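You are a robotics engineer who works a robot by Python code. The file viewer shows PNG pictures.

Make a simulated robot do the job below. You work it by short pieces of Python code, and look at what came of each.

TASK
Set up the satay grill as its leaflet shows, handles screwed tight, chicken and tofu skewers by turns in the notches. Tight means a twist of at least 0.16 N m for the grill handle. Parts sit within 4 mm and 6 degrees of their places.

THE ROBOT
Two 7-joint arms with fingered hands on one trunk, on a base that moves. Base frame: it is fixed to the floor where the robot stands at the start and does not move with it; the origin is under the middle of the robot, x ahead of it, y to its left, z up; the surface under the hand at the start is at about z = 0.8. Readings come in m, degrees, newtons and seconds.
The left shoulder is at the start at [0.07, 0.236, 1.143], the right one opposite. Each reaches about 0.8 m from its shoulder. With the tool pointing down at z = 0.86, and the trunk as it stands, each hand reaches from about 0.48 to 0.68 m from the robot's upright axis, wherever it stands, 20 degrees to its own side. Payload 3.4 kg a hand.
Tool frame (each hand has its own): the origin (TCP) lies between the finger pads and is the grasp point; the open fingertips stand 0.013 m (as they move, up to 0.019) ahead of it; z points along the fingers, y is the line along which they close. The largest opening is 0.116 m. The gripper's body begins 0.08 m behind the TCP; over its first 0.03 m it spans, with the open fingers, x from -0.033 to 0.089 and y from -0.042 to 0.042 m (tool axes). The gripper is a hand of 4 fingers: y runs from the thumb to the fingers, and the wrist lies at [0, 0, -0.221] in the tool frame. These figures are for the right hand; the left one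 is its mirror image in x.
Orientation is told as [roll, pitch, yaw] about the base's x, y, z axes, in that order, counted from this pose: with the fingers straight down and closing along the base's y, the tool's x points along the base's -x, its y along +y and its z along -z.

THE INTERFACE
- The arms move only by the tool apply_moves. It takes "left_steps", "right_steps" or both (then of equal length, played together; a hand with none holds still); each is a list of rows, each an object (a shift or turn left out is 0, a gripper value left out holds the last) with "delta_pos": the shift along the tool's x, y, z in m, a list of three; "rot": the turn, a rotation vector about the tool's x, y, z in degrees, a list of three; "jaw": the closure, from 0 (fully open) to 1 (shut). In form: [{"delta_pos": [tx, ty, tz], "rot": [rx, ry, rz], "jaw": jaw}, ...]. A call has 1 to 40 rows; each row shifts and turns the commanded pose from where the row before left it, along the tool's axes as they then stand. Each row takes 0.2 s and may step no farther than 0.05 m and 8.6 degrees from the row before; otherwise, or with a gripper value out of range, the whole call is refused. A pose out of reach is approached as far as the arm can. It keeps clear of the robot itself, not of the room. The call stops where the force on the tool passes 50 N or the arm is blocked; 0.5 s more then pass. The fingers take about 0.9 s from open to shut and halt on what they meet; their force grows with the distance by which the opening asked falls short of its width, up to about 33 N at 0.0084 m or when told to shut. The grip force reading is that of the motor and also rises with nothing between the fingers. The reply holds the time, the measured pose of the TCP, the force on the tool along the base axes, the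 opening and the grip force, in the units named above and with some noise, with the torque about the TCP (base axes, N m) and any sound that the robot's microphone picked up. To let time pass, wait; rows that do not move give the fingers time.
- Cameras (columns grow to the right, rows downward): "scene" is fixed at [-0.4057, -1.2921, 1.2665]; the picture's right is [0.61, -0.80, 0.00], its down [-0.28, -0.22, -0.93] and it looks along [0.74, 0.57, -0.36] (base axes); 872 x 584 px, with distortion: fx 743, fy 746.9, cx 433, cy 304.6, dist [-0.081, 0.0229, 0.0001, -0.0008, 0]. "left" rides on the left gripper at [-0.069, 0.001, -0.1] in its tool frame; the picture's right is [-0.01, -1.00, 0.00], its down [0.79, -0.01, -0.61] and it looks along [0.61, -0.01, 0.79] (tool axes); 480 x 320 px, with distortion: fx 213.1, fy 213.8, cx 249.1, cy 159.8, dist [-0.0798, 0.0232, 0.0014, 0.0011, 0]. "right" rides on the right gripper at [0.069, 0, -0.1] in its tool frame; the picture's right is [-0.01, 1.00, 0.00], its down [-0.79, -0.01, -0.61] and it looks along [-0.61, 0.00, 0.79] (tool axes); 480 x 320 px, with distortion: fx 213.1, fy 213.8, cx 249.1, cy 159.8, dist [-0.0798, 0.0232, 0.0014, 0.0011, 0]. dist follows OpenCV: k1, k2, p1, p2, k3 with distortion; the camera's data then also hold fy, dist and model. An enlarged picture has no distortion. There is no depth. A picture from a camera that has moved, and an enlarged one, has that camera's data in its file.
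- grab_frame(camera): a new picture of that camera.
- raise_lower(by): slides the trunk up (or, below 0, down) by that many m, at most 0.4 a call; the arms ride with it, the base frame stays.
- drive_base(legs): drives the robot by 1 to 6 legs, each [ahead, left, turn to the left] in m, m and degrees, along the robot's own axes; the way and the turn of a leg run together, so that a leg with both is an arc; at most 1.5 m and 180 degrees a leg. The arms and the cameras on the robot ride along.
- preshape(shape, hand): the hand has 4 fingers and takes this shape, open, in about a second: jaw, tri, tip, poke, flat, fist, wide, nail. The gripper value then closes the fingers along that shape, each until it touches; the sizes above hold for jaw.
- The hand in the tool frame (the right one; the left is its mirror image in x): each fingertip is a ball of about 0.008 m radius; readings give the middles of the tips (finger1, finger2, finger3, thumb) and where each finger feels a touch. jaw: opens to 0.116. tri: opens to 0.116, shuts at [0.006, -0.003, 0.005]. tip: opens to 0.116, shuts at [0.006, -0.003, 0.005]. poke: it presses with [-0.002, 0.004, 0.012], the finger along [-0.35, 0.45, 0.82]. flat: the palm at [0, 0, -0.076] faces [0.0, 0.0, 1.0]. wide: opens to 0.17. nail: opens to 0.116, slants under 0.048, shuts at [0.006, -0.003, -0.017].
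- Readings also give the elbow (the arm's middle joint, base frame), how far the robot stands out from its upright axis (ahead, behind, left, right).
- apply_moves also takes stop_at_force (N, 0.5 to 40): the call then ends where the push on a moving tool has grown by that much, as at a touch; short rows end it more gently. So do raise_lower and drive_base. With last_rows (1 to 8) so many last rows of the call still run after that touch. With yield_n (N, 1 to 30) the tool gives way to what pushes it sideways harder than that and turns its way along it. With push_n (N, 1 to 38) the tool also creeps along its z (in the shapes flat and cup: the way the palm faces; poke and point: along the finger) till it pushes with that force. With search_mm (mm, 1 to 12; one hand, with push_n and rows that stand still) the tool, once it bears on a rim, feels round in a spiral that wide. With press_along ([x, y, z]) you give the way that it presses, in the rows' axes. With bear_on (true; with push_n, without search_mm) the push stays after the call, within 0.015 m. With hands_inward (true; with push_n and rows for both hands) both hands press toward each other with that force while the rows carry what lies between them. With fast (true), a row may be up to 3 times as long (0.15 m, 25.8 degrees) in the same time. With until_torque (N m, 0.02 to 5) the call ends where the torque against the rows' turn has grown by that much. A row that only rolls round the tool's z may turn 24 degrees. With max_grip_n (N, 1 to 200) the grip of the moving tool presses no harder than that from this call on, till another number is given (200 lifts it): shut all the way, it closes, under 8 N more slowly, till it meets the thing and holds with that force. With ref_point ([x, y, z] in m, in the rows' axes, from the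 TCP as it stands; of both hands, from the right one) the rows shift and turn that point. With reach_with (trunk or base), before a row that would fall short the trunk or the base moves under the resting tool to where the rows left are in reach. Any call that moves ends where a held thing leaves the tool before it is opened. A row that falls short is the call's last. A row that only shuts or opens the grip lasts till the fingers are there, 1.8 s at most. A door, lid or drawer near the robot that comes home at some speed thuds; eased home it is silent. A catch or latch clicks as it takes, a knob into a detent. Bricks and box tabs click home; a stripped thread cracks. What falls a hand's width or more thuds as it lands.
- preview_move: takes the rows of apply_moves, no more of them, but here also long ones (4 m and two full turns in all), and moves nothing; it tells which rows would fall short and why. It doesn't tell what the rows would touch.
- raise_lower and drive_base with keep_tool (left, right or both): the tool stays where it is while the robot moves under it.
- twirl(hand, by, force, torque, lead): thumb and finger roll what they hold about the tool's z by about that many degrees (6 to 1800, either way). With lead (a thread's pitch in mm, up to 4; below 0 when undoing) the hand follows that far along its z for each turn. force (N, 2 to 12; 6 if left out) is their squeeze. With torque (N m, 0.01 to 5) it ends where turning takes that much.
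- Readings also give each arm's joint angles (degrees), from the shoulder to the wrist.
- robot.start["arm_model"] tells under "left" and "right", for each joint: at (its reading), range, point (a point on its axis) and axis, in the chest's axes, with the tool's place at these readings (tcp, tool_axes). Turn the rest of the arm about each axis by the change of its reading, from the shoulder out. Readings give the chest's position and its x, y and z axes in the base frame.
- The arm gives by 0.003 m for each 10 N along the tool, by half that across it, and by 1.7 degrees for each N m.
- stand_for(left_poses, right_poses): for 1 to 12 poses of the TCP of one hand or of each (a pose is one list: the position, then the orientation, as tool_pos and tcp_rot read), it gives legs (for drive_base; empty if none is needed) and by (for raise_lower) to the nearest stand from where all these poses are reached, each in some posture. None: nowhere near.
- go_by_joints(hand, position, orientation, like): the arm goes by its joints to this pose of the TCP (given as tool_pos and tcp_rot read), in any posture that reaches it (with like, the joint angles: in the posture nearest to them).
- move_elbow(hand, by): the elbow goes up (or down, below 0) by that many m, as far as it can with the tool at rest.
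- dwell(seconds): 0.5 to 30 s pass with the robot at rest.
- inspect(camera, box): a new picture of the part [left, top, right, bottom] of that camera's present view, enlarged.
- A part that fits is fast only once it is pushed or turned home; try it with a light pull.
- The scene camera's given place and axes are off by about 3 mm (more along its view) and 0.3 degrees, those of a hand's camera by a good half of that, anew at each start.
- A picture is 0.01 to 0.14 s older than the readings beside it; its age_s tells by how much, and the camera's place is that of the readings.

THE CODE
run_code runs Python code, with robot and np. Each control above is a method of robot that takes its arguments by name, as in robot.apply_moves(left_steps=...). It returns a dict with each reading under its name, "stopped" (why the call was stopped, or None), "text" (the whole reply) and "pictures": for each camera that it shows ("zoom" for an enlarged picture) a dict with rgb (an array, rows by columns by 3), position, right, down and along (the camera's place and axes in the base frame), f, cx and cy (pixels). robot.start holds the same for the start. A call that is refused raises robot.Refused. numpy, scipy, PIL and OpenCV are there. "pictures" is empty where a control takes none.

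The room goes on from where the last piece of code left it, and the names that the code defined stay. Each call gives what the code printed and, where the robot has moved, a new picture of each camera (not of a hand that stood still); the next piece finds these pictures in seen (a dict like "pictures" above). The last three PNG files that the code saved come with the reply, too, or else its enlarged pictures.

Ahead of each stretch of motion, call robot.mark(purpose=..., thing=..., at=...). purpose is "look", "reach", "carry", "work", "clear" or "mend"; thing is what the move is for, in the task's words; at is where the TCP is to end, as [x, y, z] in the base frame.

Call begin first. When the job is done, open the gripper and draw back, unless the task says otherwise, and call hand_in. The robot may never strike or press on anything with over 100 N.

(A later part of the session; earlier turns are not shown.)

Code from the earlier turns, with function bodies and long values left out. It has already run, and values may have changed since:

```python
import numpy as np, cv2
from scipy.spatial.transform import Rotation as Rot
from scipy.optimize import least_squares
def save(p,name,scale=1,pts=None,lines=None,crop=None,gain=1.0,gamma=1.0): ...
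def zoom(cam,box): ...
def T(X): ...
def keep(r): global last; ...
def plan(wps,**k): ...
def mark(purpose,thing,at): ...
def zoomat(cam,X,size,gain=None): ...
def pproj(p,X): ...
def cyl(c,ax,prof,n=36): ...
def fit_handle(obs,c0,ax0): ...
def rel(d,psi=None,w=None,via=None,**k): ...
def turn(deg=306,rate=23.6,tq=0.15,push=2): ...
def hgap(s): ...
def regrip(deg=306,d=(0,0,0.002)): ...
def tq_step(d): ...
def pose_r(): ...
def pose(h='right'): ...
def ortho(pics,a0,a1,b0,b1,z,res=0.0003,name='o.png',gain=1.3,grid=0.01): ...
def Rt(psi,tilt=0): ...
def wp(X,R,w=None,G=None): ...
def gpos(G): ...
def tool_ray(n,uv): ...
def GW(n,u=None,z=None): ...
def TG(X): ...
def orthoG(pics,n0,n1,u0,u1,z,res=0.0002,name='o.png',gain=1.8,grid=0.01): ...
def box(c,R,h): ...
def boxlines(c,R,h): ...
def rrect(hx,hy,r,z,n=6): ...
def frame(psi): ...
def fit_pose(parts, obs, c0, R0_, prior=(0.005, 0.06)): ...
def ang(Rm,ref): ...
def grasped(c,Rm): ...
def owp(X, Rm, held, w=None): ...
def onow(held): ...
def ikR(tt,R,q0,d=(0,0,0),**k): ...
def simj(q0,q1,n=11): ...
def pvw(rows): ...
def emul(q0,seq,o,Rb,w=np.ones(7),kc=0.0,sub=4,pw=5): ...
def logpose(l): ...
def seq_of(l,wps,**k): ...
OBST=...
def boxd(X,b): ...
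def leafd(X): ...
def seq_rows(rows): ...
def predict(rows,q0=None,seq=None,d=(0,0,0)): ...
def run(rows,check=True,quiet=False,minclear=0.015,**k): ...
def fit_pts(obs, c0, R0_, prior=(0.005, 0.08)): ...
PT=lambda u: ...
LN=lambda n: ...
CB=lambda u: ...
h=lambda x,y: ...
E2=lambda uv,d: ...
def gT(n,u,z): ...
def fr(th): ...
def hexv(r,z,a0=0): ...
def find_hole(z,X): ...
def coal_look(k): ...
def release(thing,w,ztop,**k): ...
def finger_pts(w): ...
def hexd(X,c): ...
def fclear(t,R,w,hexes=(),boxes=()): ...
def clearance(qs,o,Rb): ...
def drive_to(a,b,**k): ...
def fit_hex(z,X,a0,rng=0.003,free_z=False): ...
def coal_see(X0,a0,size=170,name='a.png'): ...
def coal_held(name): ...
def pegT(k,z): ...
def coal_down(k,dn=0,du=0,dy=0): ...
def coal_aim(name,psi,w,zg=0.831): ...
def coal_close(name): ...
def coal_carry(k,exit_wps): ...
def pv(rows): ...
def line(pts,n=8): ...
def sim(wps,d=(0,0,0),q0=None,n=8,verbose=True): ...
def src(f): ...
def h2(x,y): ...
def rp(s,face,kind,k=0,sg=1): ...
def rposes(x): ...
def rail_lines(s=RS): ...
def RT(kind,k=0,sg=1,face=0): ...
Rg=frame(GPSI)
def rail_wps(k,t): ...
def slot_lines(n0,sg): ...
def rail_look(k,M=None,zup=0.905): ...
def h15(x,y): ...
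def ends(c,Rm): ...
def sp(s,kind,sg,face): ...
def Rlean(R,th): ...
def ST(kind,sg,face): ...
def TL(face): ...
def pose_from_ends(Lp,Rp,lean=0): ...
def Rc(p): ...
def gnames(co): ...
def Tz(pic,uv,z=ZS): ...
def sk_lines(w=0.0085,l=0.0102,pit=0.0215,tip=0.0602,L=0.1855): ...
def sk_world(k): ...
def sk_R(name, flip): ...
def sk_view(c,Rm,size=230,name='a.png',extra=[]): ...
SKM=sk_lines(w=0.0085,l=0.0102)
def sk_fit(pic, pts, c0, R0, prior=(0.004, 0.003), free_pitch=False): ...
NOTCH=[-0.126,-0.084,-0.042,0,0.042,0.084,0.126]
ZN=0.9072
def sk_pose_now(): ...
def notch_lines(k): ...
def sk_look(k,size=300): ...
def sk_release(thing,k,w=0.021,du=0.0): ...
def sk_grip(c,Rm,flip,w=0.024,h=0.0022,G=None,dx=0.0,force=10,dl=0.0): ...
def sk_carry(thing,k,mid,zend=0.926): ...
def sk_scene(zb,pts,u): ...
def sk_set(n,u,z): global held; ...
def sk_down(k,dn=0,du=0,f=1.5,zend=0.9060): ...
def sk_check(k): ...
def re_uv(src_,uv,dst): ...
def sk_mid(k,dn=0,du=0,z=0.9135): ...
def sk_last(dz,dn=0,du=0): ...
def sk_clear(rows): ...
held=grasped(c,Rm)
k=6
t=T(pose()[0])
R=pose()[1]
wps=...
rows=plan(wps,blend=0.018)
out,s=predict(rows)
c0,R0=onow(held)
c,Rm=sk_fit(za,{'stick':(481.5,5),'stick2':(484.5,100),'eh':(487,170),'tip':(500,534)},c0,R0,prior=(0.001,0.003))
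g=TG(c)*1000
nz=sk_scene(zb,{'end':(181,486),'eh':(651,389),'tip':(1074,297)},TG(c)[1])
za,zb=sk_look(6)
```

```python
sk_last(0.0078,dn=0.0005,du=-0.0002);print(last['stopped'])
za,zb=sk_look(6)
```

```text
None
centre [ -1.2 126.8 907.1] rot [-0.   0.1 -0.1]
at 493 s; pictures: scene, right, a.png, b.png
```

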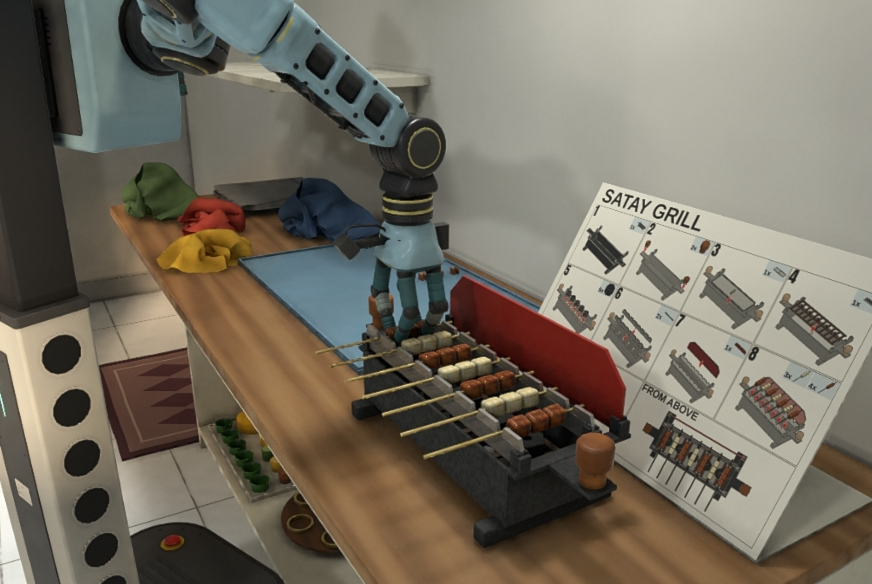

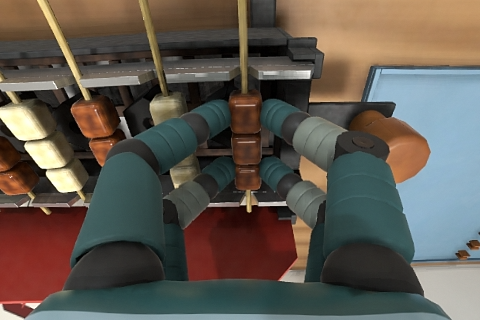

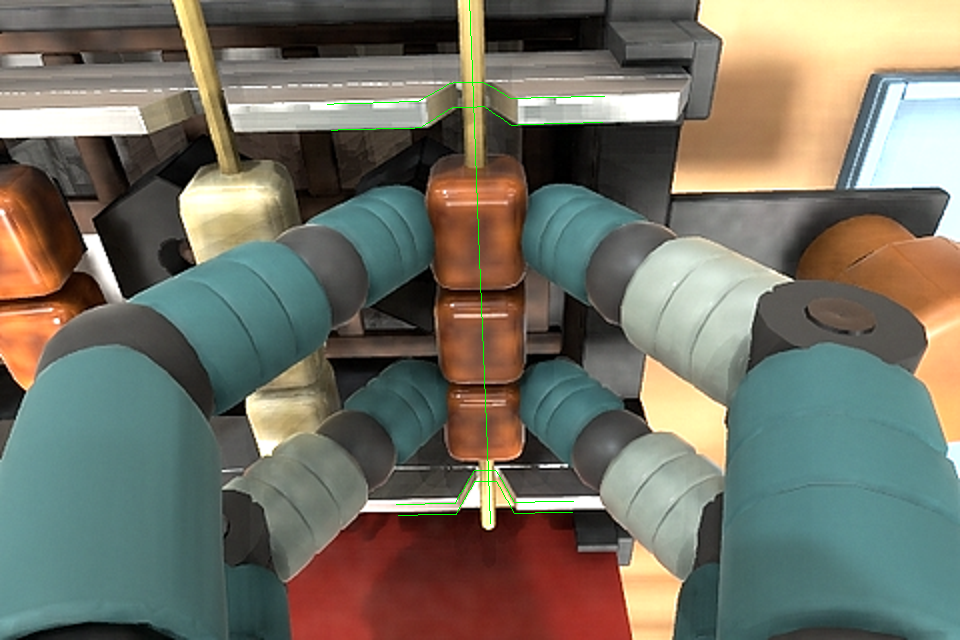

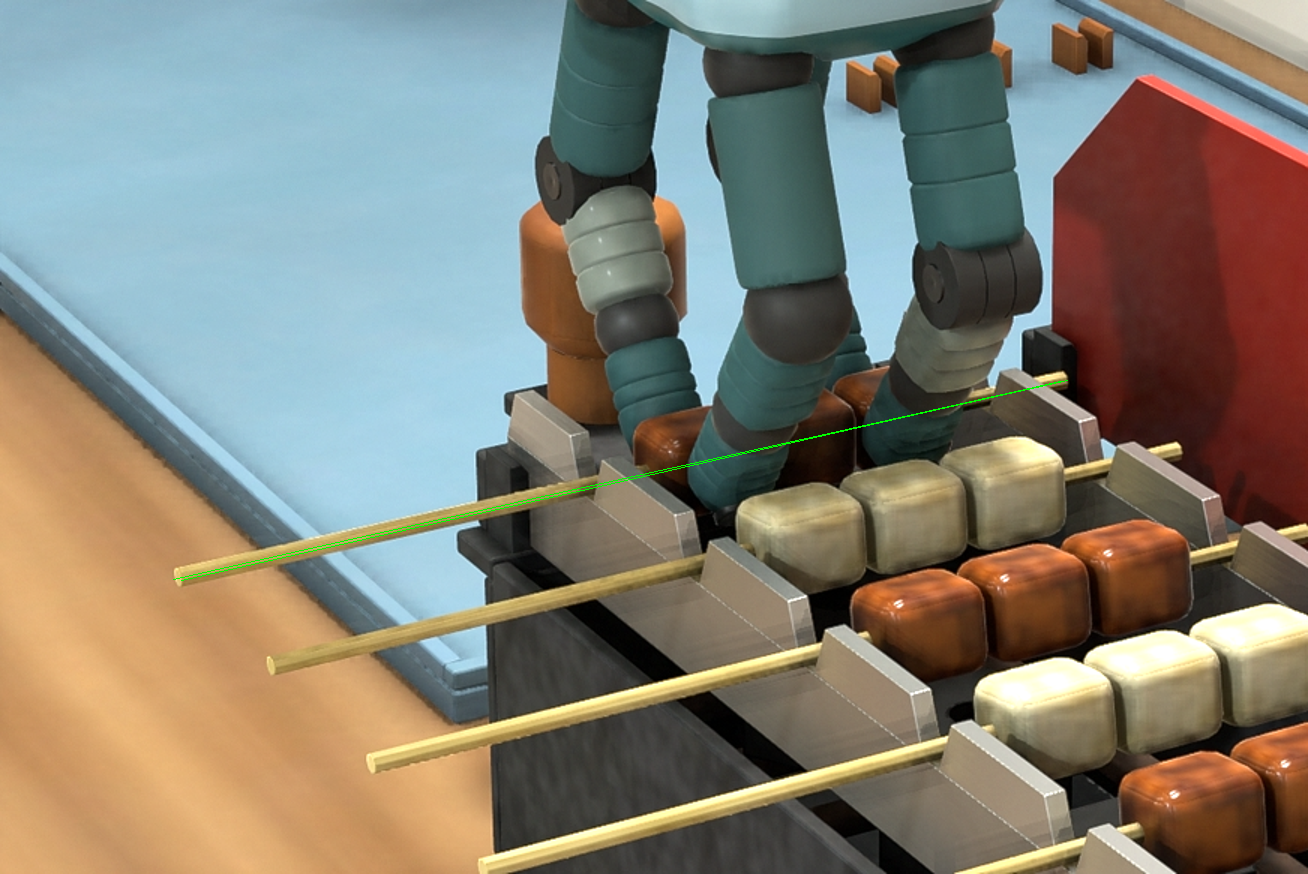

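```python
sk_release('chicken skewer',6,w=0.021)
za,zb=sk_check(6)
```

```text
at 495 s; pictures: scene, right, a.png, b.png
```

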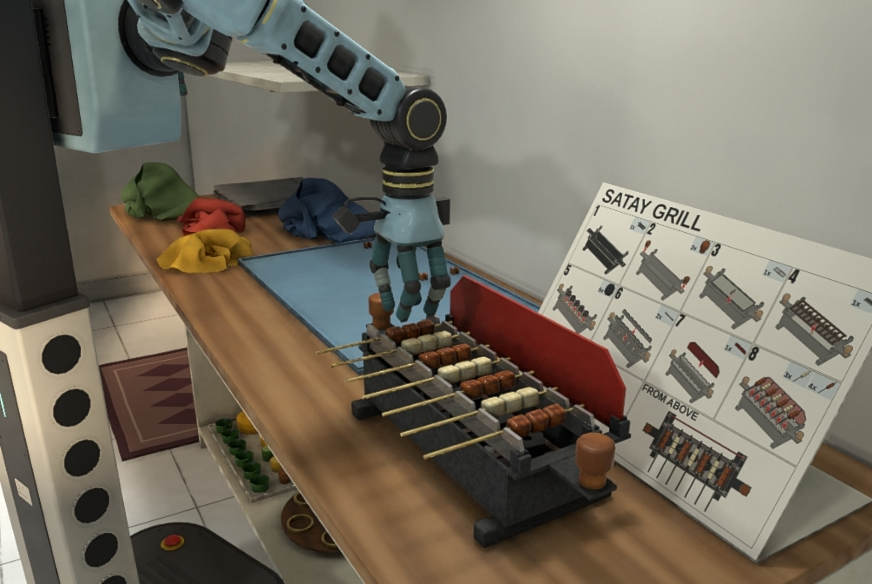

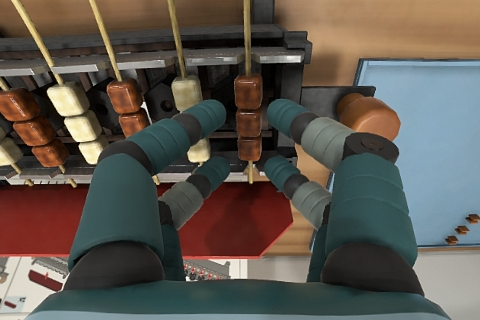

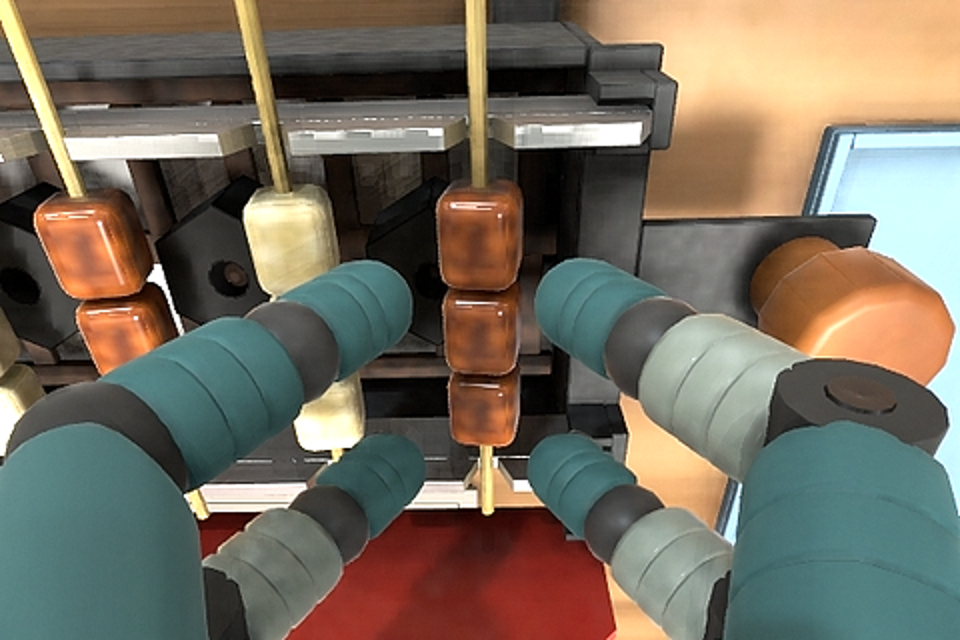

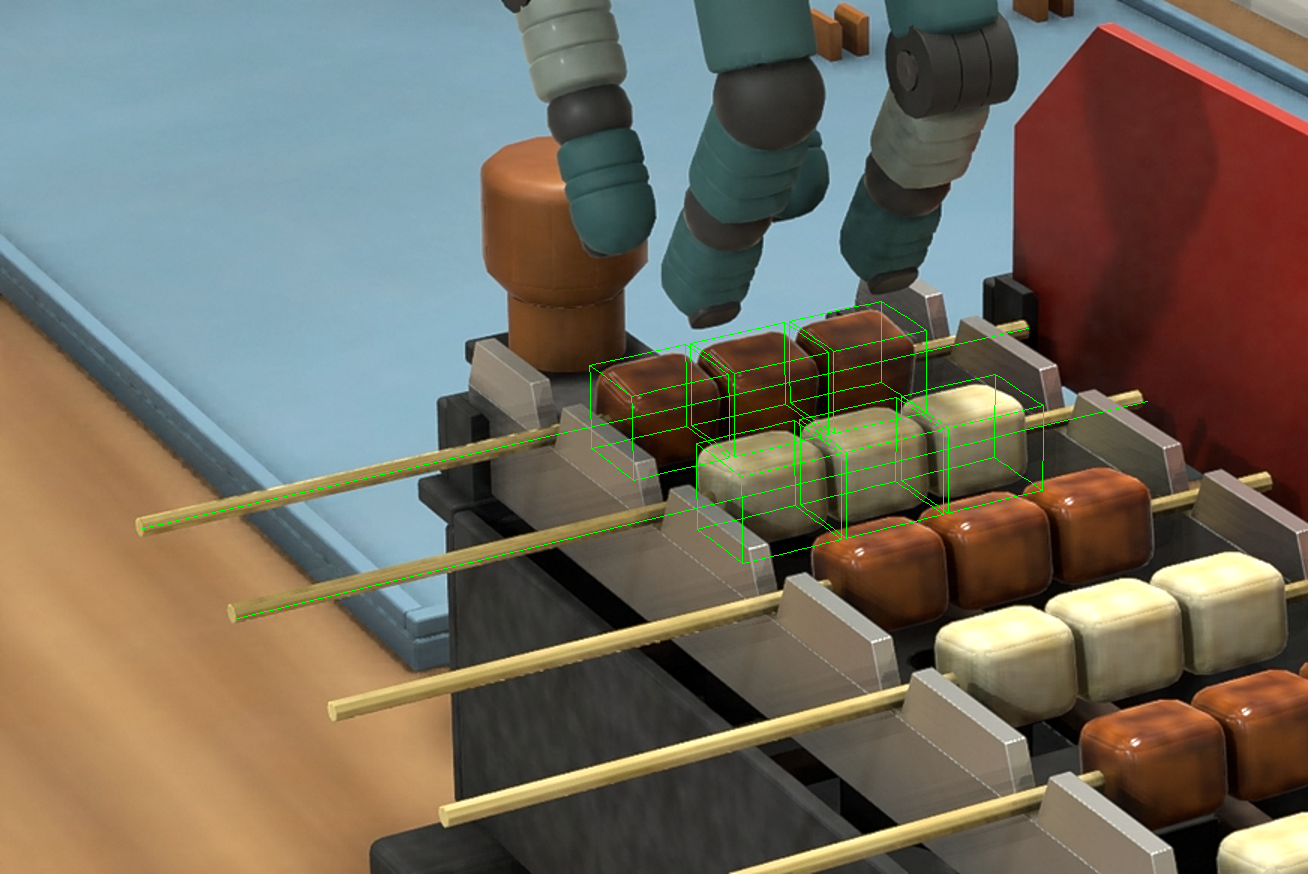

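```python
L=[GW(0,NOTCH[j],ZN)+X@Rg.T for X in SKM for j in range(7)]
zb=zoomat('scene',GW(-0.03,-0.085,0.905),220);save(zb,'a.png',1.5,lines=L,gain=1.2)
z3=zoom('scene',[620,300,872,530]);save(z3,'b.png',1.5,gain=1.1)
z4=zoom('scene',[300,250,660,560]);save(z4,'c.png',1.5,gain=1.3)
```

```text
at 495 s; pictures: a.png, b.png, c.png
```

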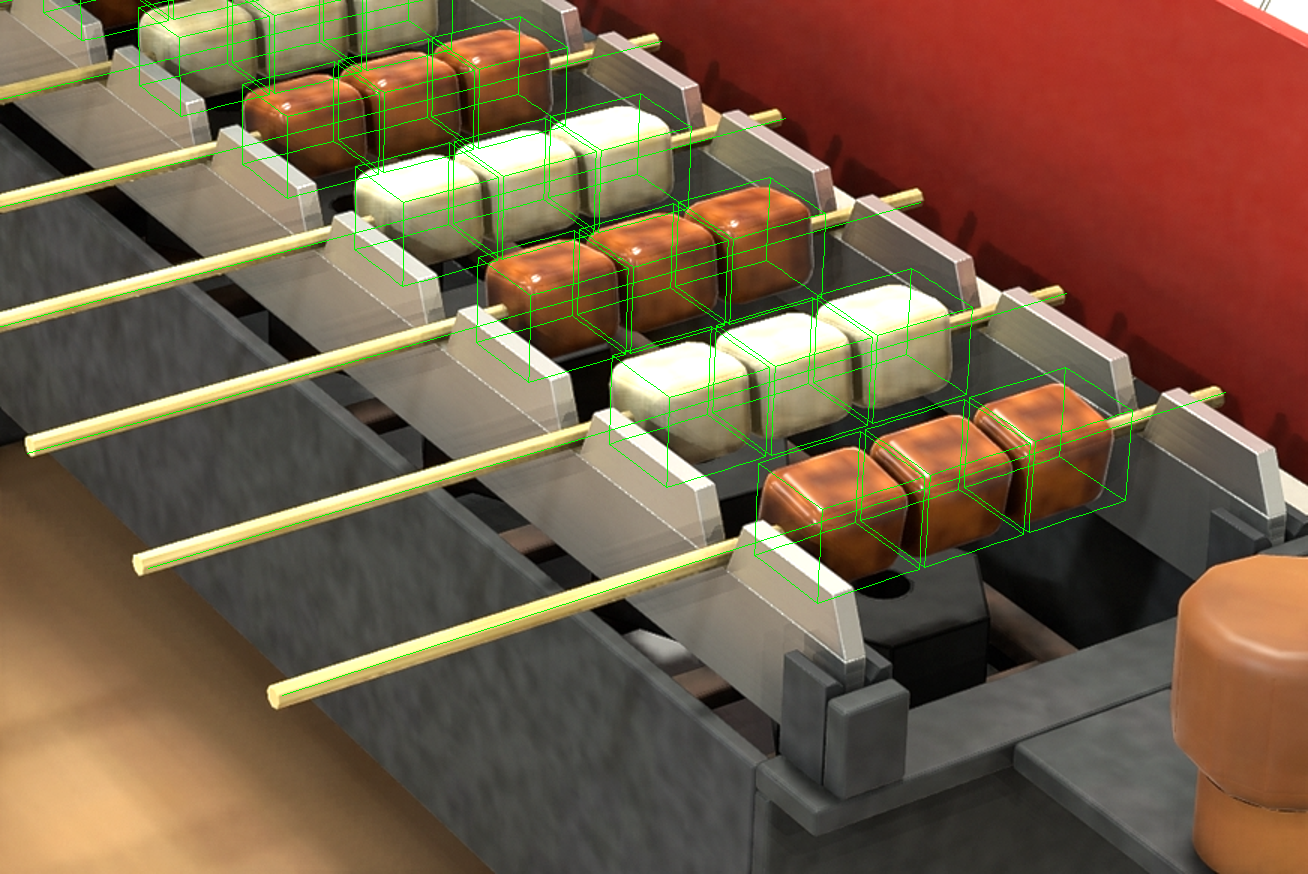

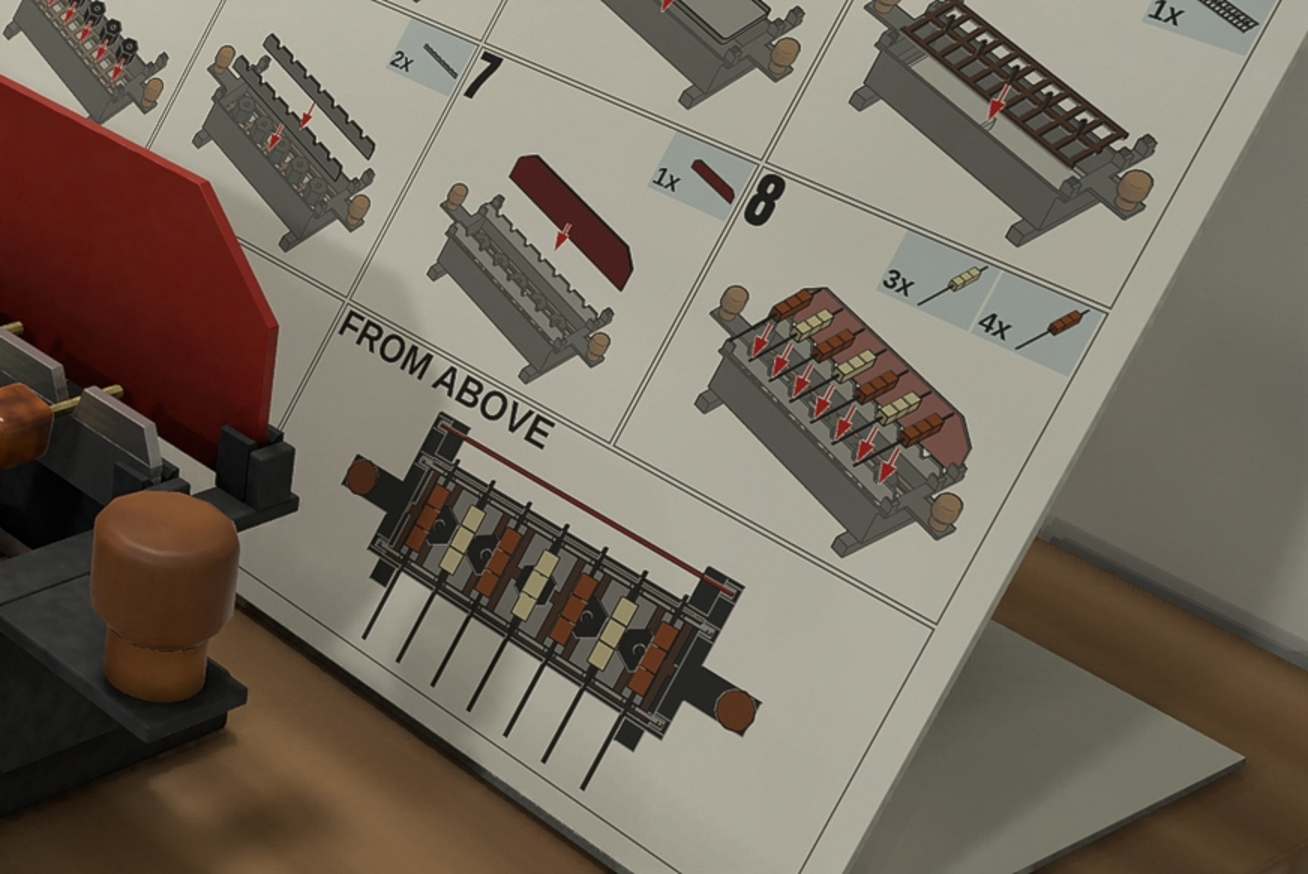

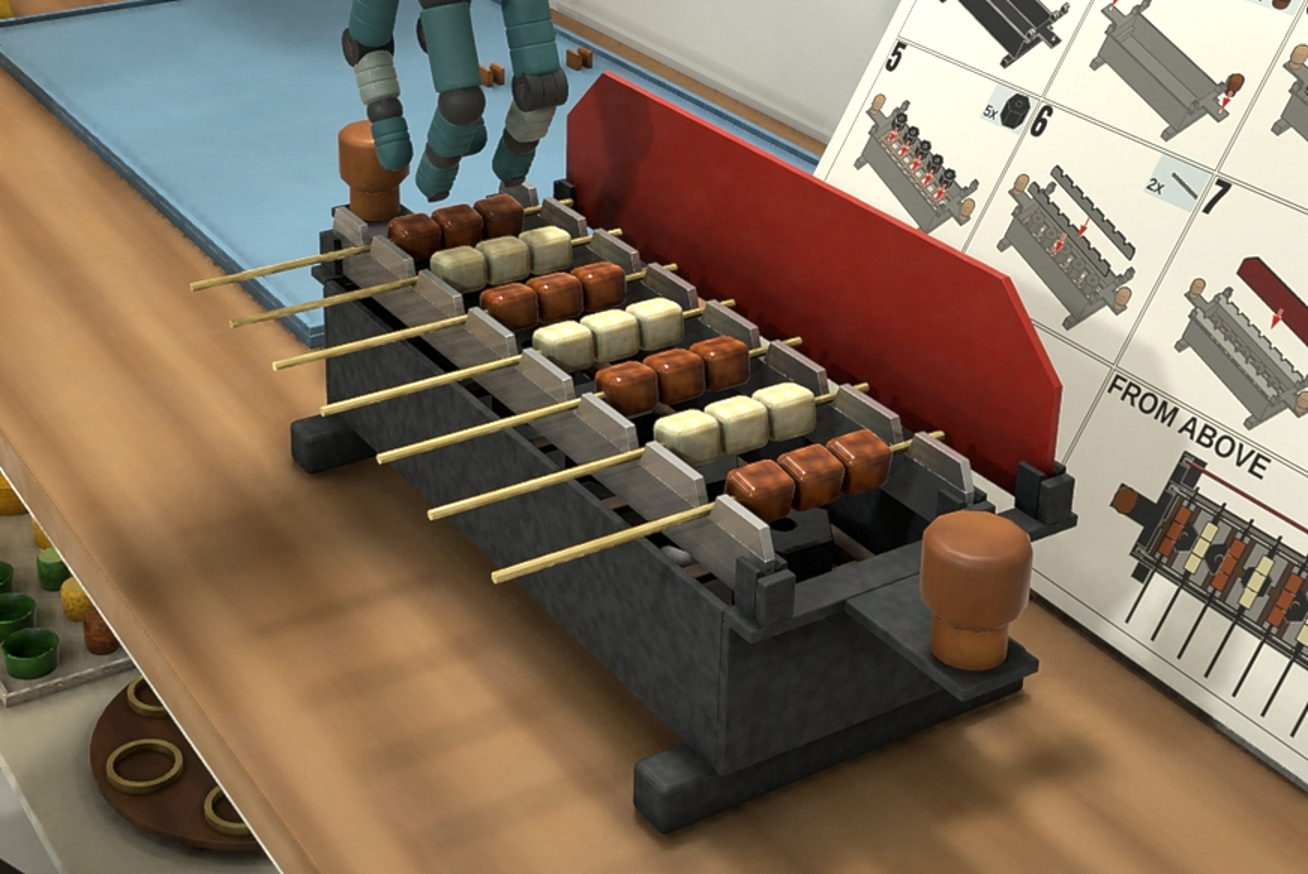

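```python
z0=zoomat('scene',GW(0,-0.105,0.907),145);save(z0,'a.png',1.5,gain=1.3)
save(z0,'b.png',1.5,lines=L,gain=1.3)
z1=zoomat('scene',GW(0,0.02,0.907),145);save(z1,'c.png',1.5,gain=1.3)
print([np.round(x,4).tolist() for x in SKM[:3]])
```

```text
[[[0.0602, 0.0, 0.0], [-0.1253, 0.0, 0.0]], [[-0.0317, -0.0085, -0.0085], [-0.0317, 0.0085, -0.0085], [-0.0113, 0.0085, -0.0085], [-0.0113, -0.0085, -0.0085], [-0.0317, -0.0085, -0.0085]], [[-0.0317, -0.0085, 0.0085], [-0.0317, 0.0085, 0.0085], [-0.0113, 0.0085, 0.0085], [-0.0113, -0.0085, 0.0085], [-0.0317, -0.0085, 0.0085]]]
at 495 s; pictures: a.png, b.png, c.png
```

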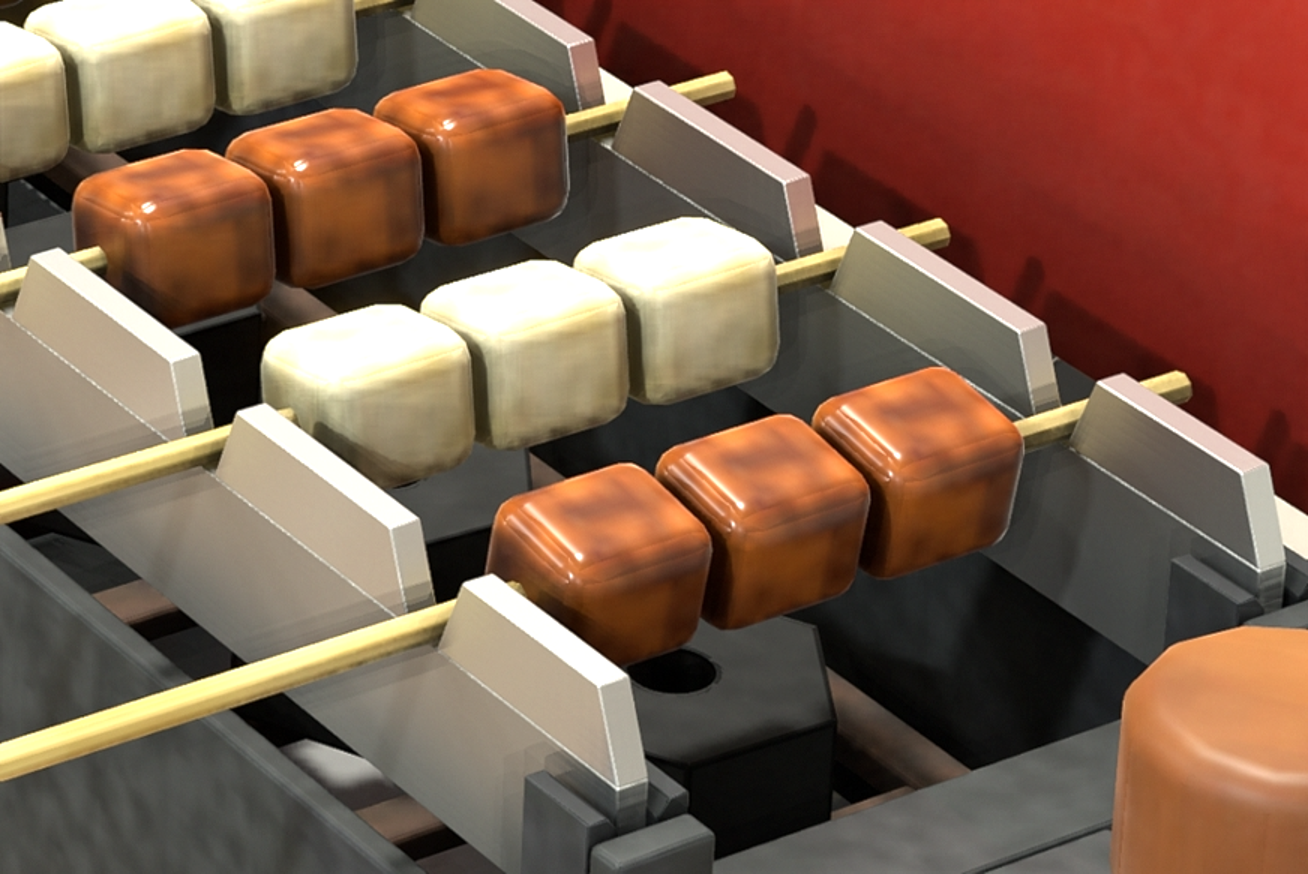

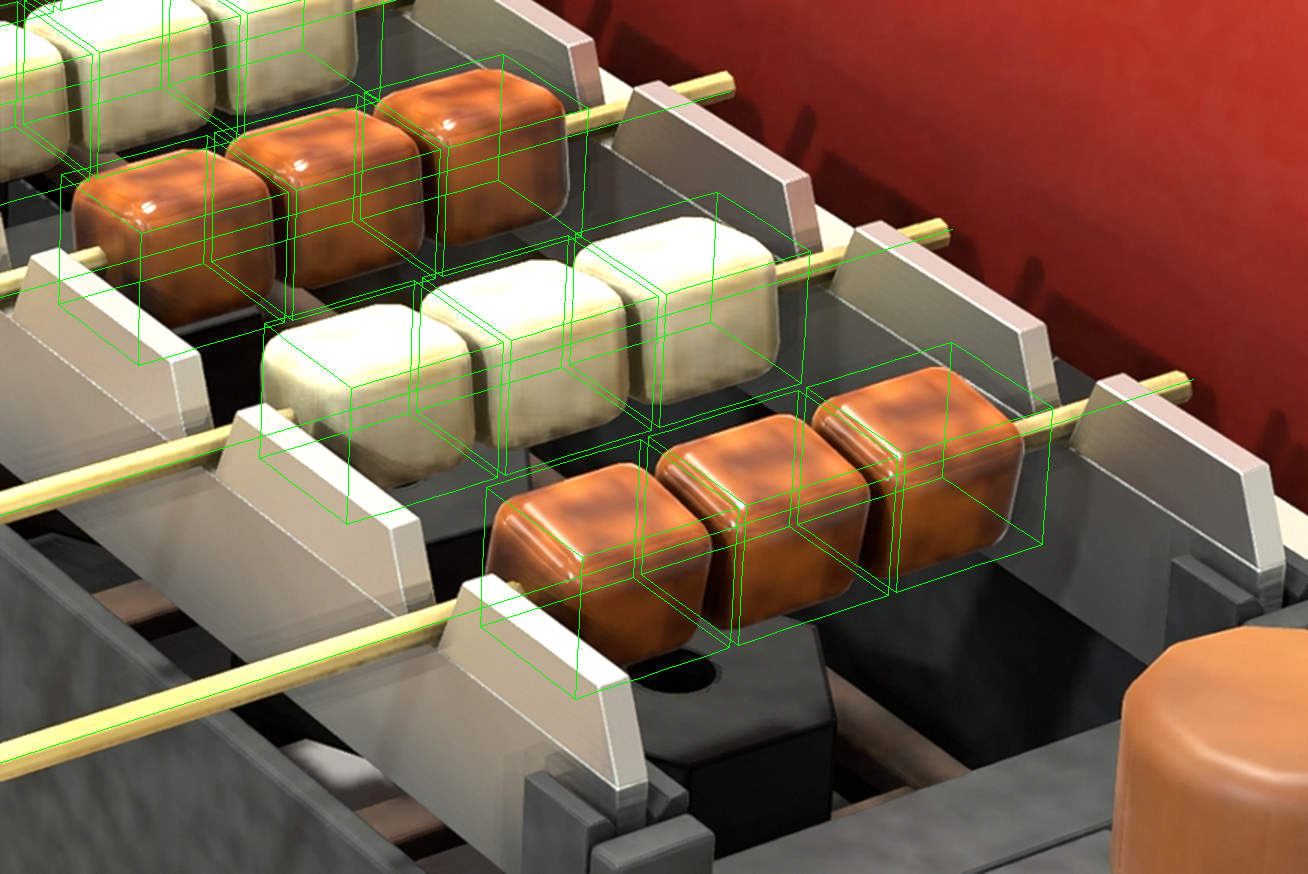

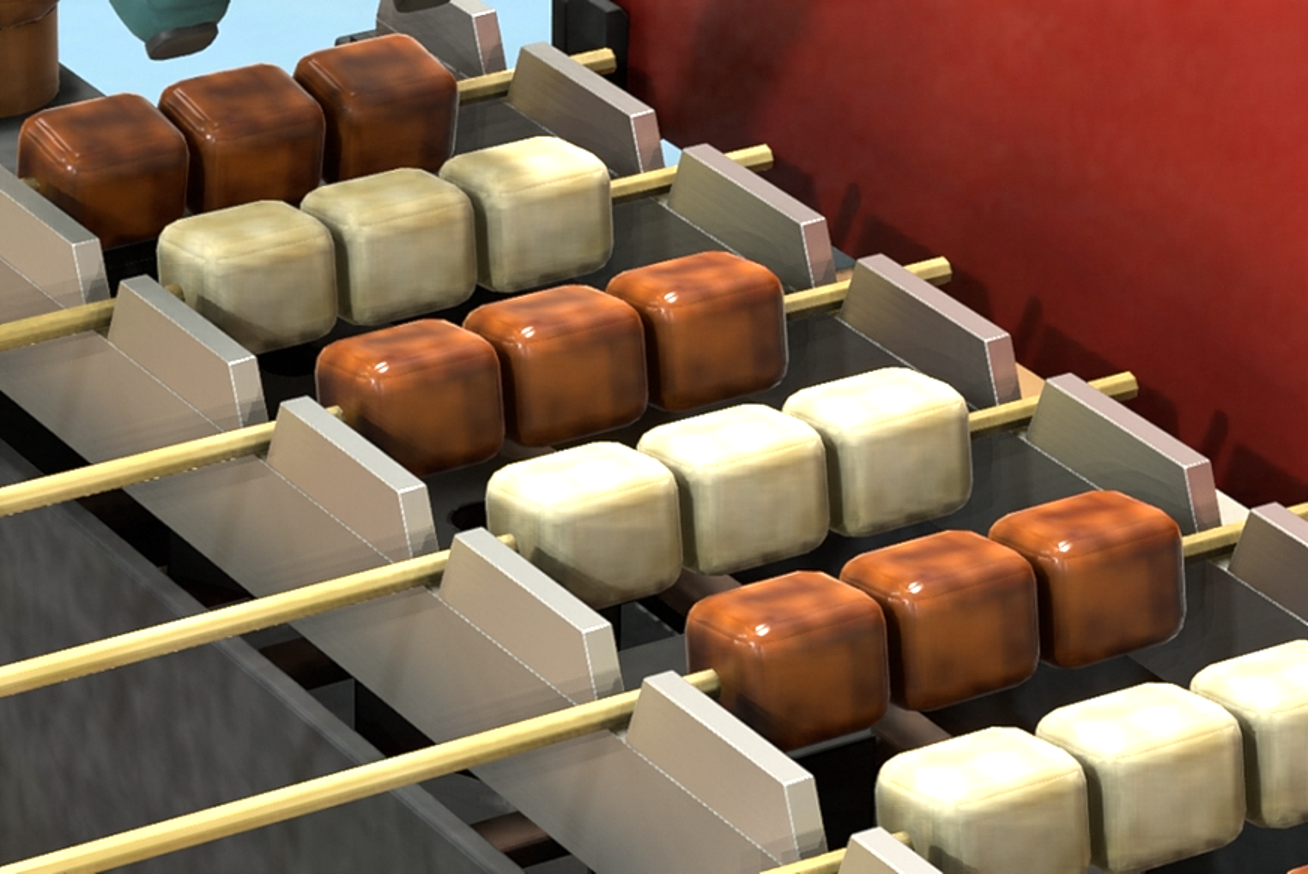

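```python
import cv2
from scipy.spatial import ConvexHull
def rbox_pts(hx=0.0102,hy=0.0085,hz=0.0085,r=0.003):
    g=np.random.RandomState(0).randn(500,3);g/=np.linalg.norm(g,axis=1)[:,None]
    g=np.r_[g,np.eye(3),-np.eye(3)]
    return np.sign(g+1e-9)*[hx-r,hy-r,hz-r]+r*g
def cube_sil(pic,c,roll,j,**k):
    X=rbox_pts(**k)+[0.0215*j,0,0];Rm=Rg@Rot.from_euler('x',roll,degrees=True).as_matrix()
    uv=pproj(pic,c+X@Rm.T);h=ConvexHull(uv);return uv[h.vertices]
zs=[zoomat('scene',GW(0.008,NOTCH[j],0.907),146) for j in range(7)]
from PIL import Image
def crop(pic,c,half=190,s=2):
    u=pproj(pic,c[None])[0];x0,y0=int(u[0]-half),int(u[1]-half*0.6)
    im=pic['rgb'][y0:y0+int(half*1.2),x0:x0+2*half];return cv2.resize(im,None,fx=s,fy=s,interpolation=cv2.INTER_CUBIC),(x0,y0,s)
ims=[]
for j in (0,2,6,4):
    im,o=crop(zs[j],GW(0,NOTCH[j],ZN));ims.append(np.clip(im*1.3,0,255).astype(np.uint8));print(j,o)
Image.fromarray(np.vstack([np.hstack(ims[:2]),np.hstack(ims[2:])])).save('a.png')
```

```text
0 (205, 187, 2)
2 (204, 187, 2)
6 (210, 184, 2)
4 (207, 186, 2)
at 495 s; pictures: a.png
```

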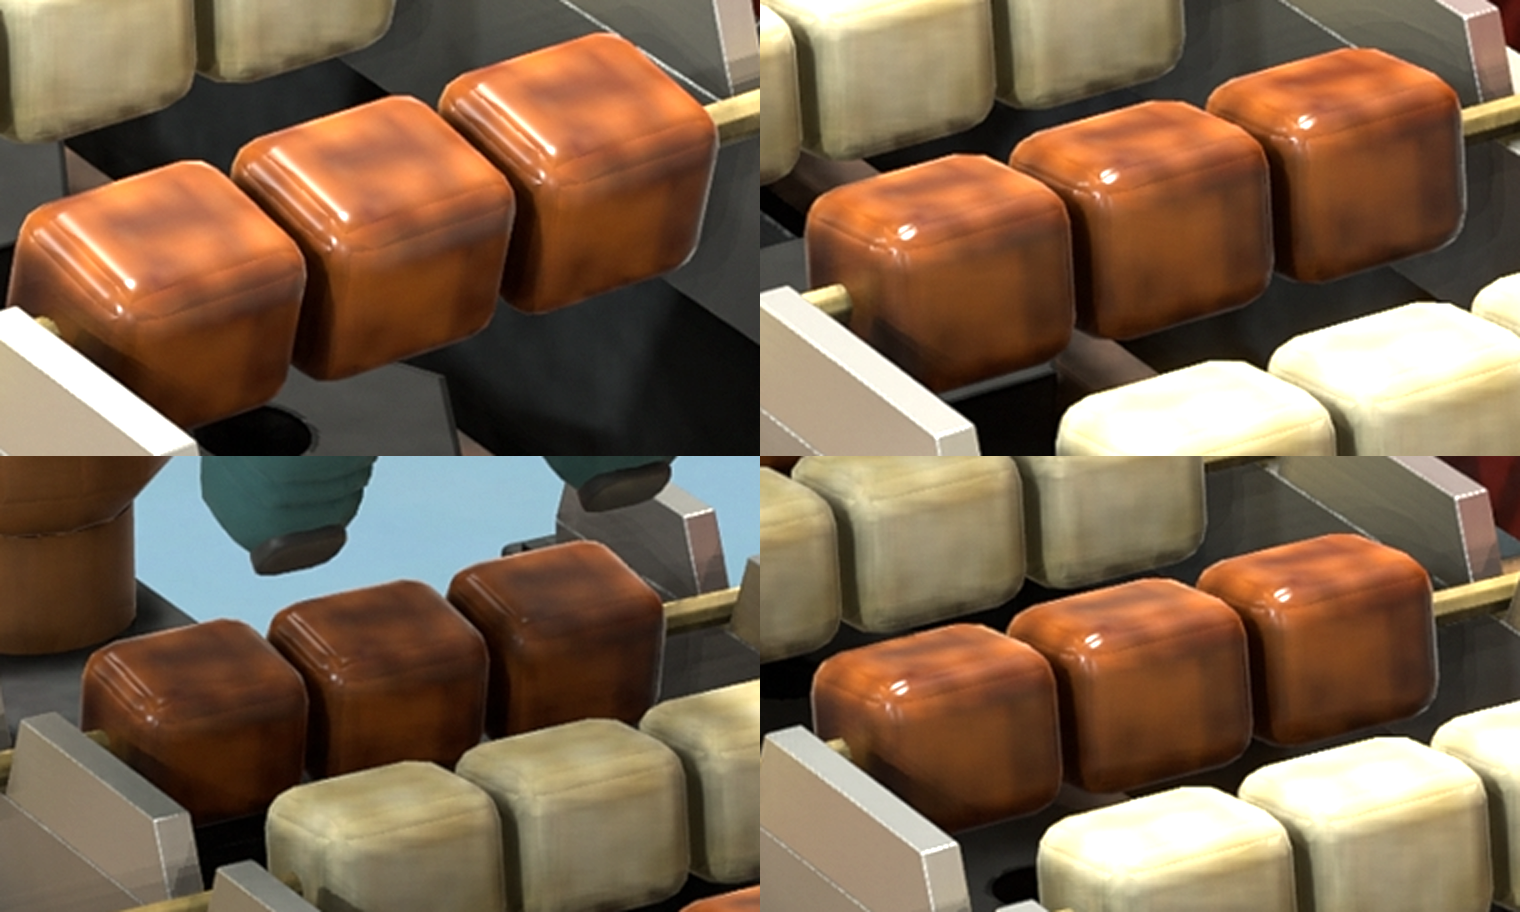

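```python
from scipy.ndimage import map_coordinates, gaussian_filter
def sil_support(pic,c,roll,j,shape,ang):
    hx,hy,r=shape
    X=rb_dense(hx,hy,r)+[0.0215*j,0,0];Rm=Rg@Rot.from_euler('x',roll,degrees=True).as_matrix()
    uv=pproj(pic,c+X@Rm.T);h=ConvexHull(uv);return uv[h.vertices]
_g=np.random.RandomState(0).randn(3000,3);_g/=np.linalg.norm(_g,axis=1)[:,None]
def rb_dense(hx,hy,r): return np.sign(_g)*[hx-r,hy-r,hy-r]+r*_g
def poly_sd(Pl,Q):
    A=Pl;B=np.roll(Pl,-1,0);d=B-A;l=np.linalg.norm(d,axis=1);n=np.c_[d[:,1],-d[:,0]]/l[:,None]
    if ((A-A.mean(0))*n).sum(1).mean()<0:n=-n
    return ((Q[:,None,:]-A[None])*n[None]).sum(2).max(1)
def ray_pts(Pl,angs):
    c0=Pl.mean(0);A=Pl;B=np.roll(Pl,-1,0);d=B-A;l=np.linalg.norm(d,axis=1);n=np.c_[d[:,1],-d[:,0]]/l[:,None]
    if ((A-c0)*n).sum(1).mean()<0:n=-n
    out=[]
    for a_ in angs:
        v=np.array([np.cos(a_),-np.sin(a_)]);den=n@v;tt=np.where(den>1e-6,((A-c0)*n).sum(1)/np.maximum(den,1e-6),1e9);i=tt.argmin();out.append((c0+tt[i]*v,n[i]))
    return out
def edge_pts(pic,Pl,angs,rng=6):
    im=gaussian_filter(np.sqrt(pic['rgb'].astype(float)+10),(0.8,0.8,0));s=np.arange(-rng,rng+.01,0.25);Q=[]
    for p_,n_ in ray_pts(Pl,angs):
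        xy=p_+s[:,None]*n_;v=np.stack([map_coordinates(im[...,ch],[xy[:,1],xy[:,0]],order=1) for ch in range(3)],1)
        g_=np.linalg.norm(np.gradient(v,axis=0),axis=1);Q.append(xy[g_.argmax()])
    return np.array(Q)
def fit_roll(pic,j,roll0=0,shape=(0.0100,0.0085,0.003),show=False,free=True):
    c=GW(0,NOTCH[j],ZN);x=np.array([0,0,roll0,*shape],float)
    A={1:np.radians(np.r_[np.arange(-100,130,3)]),0:np.radians(np.r_[np.arange(70,130,4),np.arange(-100,-55,4)]),-1:np.radians(np.arange(70,170,4))}
    def cc(x): return GW(x[0],NOTCH[j],ZN+x[1])
    for rng in (10,6,4,3):
        Q={q:edge_pts(pic,sil_support(pic,cc(x),x[2],q,x[3:],0),A[q],rng) for q in A}
        def f(x): return np.r_[np.concatenate([poly_sd(sil_support(pic,cc(x),x[2],q,x[3:],0),Q[q]) for q in A]),(x[3:]-shape)/(0.0003 if free else 0.000005)]
        s=least_squares(f,x,x_scale=[.001,.001,5,.001,.001,.001],loss='soft_l1',f_scale=0.7,diff_step=None);x=s.x
    print(j,'n %.1f dz %.1f roll %.1f shape'%(x[0]*1e3,x[1]*1e3,x[2]),(x[3:]*1e3).round(2),'mad %.2f'%np.median(np.abs(s.fun)))
    im,(x0,y0,sc)=crop(pic,c);im=np.clip(im*1.3,0,255).astype(np.uint8).copy()
    for q in A:
        cv2.polylines(im,[((sil_support(pic,cc(x),x[2],q,x[3:],0)-[x0,y0]+0.5)*sc-0.5).round().astype(np.int32)],True,(0,255,0),1)
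        for u in Q[q]: cv2.circle(im,tuple(((u-[x0,y0]+0.5)*sc-0.5).round().astype(int).tolist()),1,(0,0,255),-1)
    return x,im
res_=[fit_roll(zs[j],j,roll0=8 if j in (0,6) else 0) for j in range(7)]
Image.fromarray(np.vstack([np.hstack([res_[0][1],res_[2][1]]),np.hstack([res_[6][1],res_[4][1]])])).save('a.png')
Image.fromarray(np.vstack([np.hstack([res_[1][1],res_[3][1]]),np.hstack([res_[5][1],res_[5][1]*0])])).save('b.png')
```

```text
0 n -1.8 dz -0.2 roll 9.7 shape [10.13  8.34  3.75] mad 0.48
1 n -2.0 dz 0.4 roll -9.1 shape [10.11  8.53  4.06] mad 0.45
2 n -0.3 dz 1.3 roll -8.4 shape [9.95 8.38 3.94] mad 0.40
3 n -1.8 dz -0.3 roll -8.1 shape [9.38 8.93 3.07] mad 0.30
4 n -1.6 dz -0.1 roll -8.6 shape [10.14  8.91  4.4 ] mad 0.29
5 n -1.8 dz 0.7 roll -6.5 shape [10.1   8.86  4.57] mad 0.26
6 n -0.8 dz 1.1 roll 3.4 shape [9.66 7.64 3.09] mad 0.66
at 495 s; pictures: a.png, b.png
```

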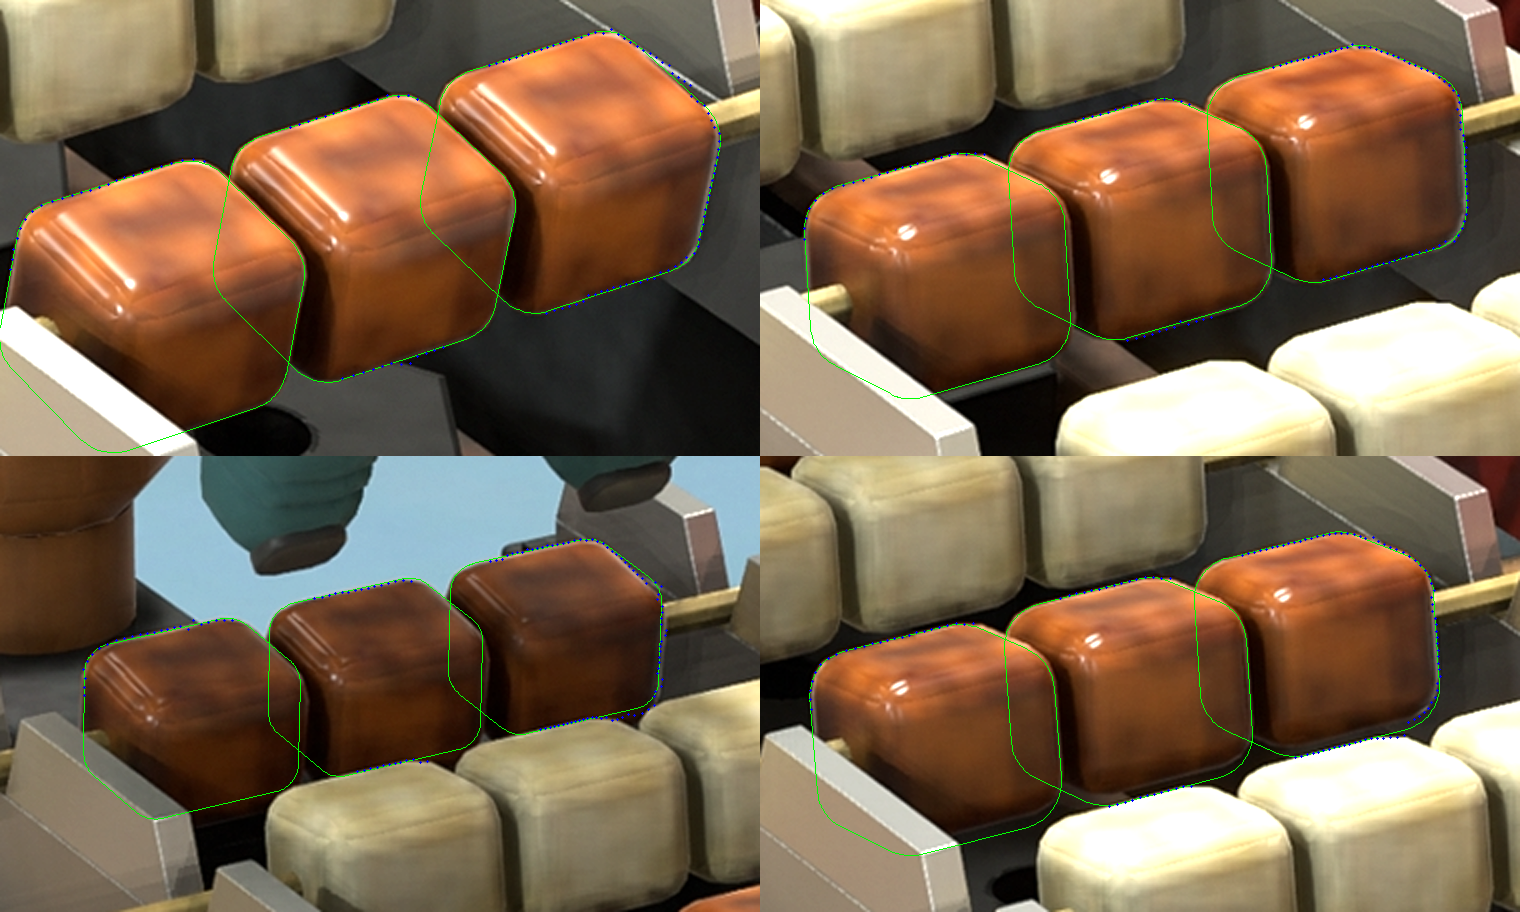

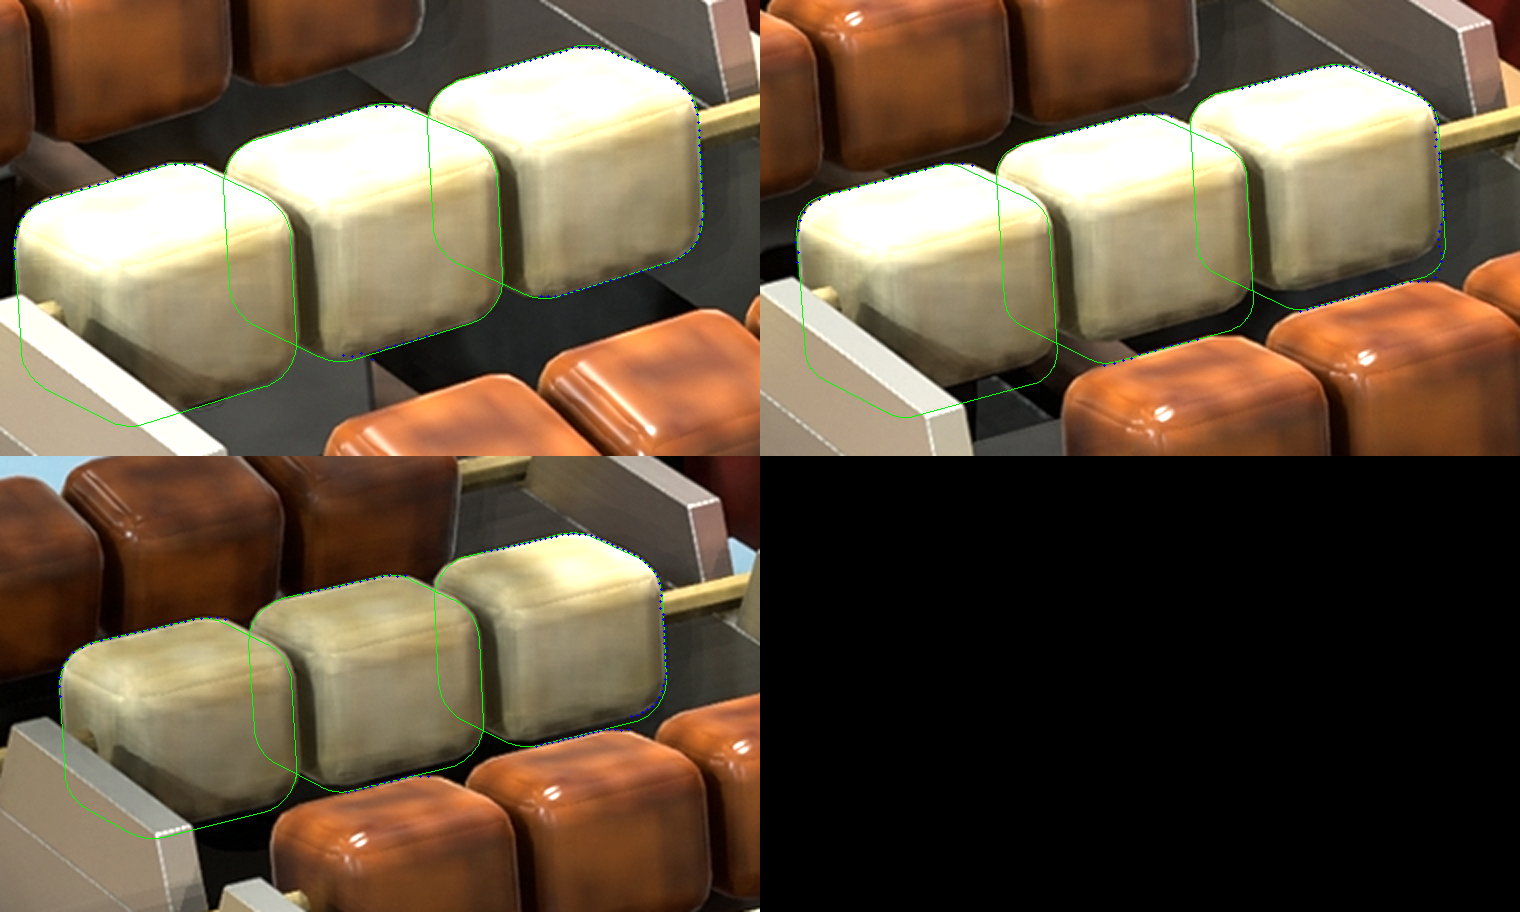

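```python
ims=[]
for j in range(7):
    ce=GW(-0.1265,NOTCH[j],ZN);acc=[]
    for rep_ in range(3):
        z=zoomat('scene',ce,100);u=pproj(z,ce[None])[0];x0,y0=int(u[0]-22),int(u[1]-30);acc.append(z['rgb'][y0:y0+55,x0:x0+70].astype(float))
    ims.append(cv2.resize(np.mean(acc,0).astype(np.uint8),None,fx=5,fy=5,interpolation=cv2.INTER_CUBIC))
ims.append(ims[0]*0)
Image.fromarray(np.vstack([np.hstack(ims[:4]),np.hstack(ims[4:])])).save('a.png')
zr=zoomat('right',GW(-0.02,NOTCH[6],ZN),110);save(zr,'b.png',2,gain=1.5)
```

```text
at 495 s; pictures: a.png, b.png
```

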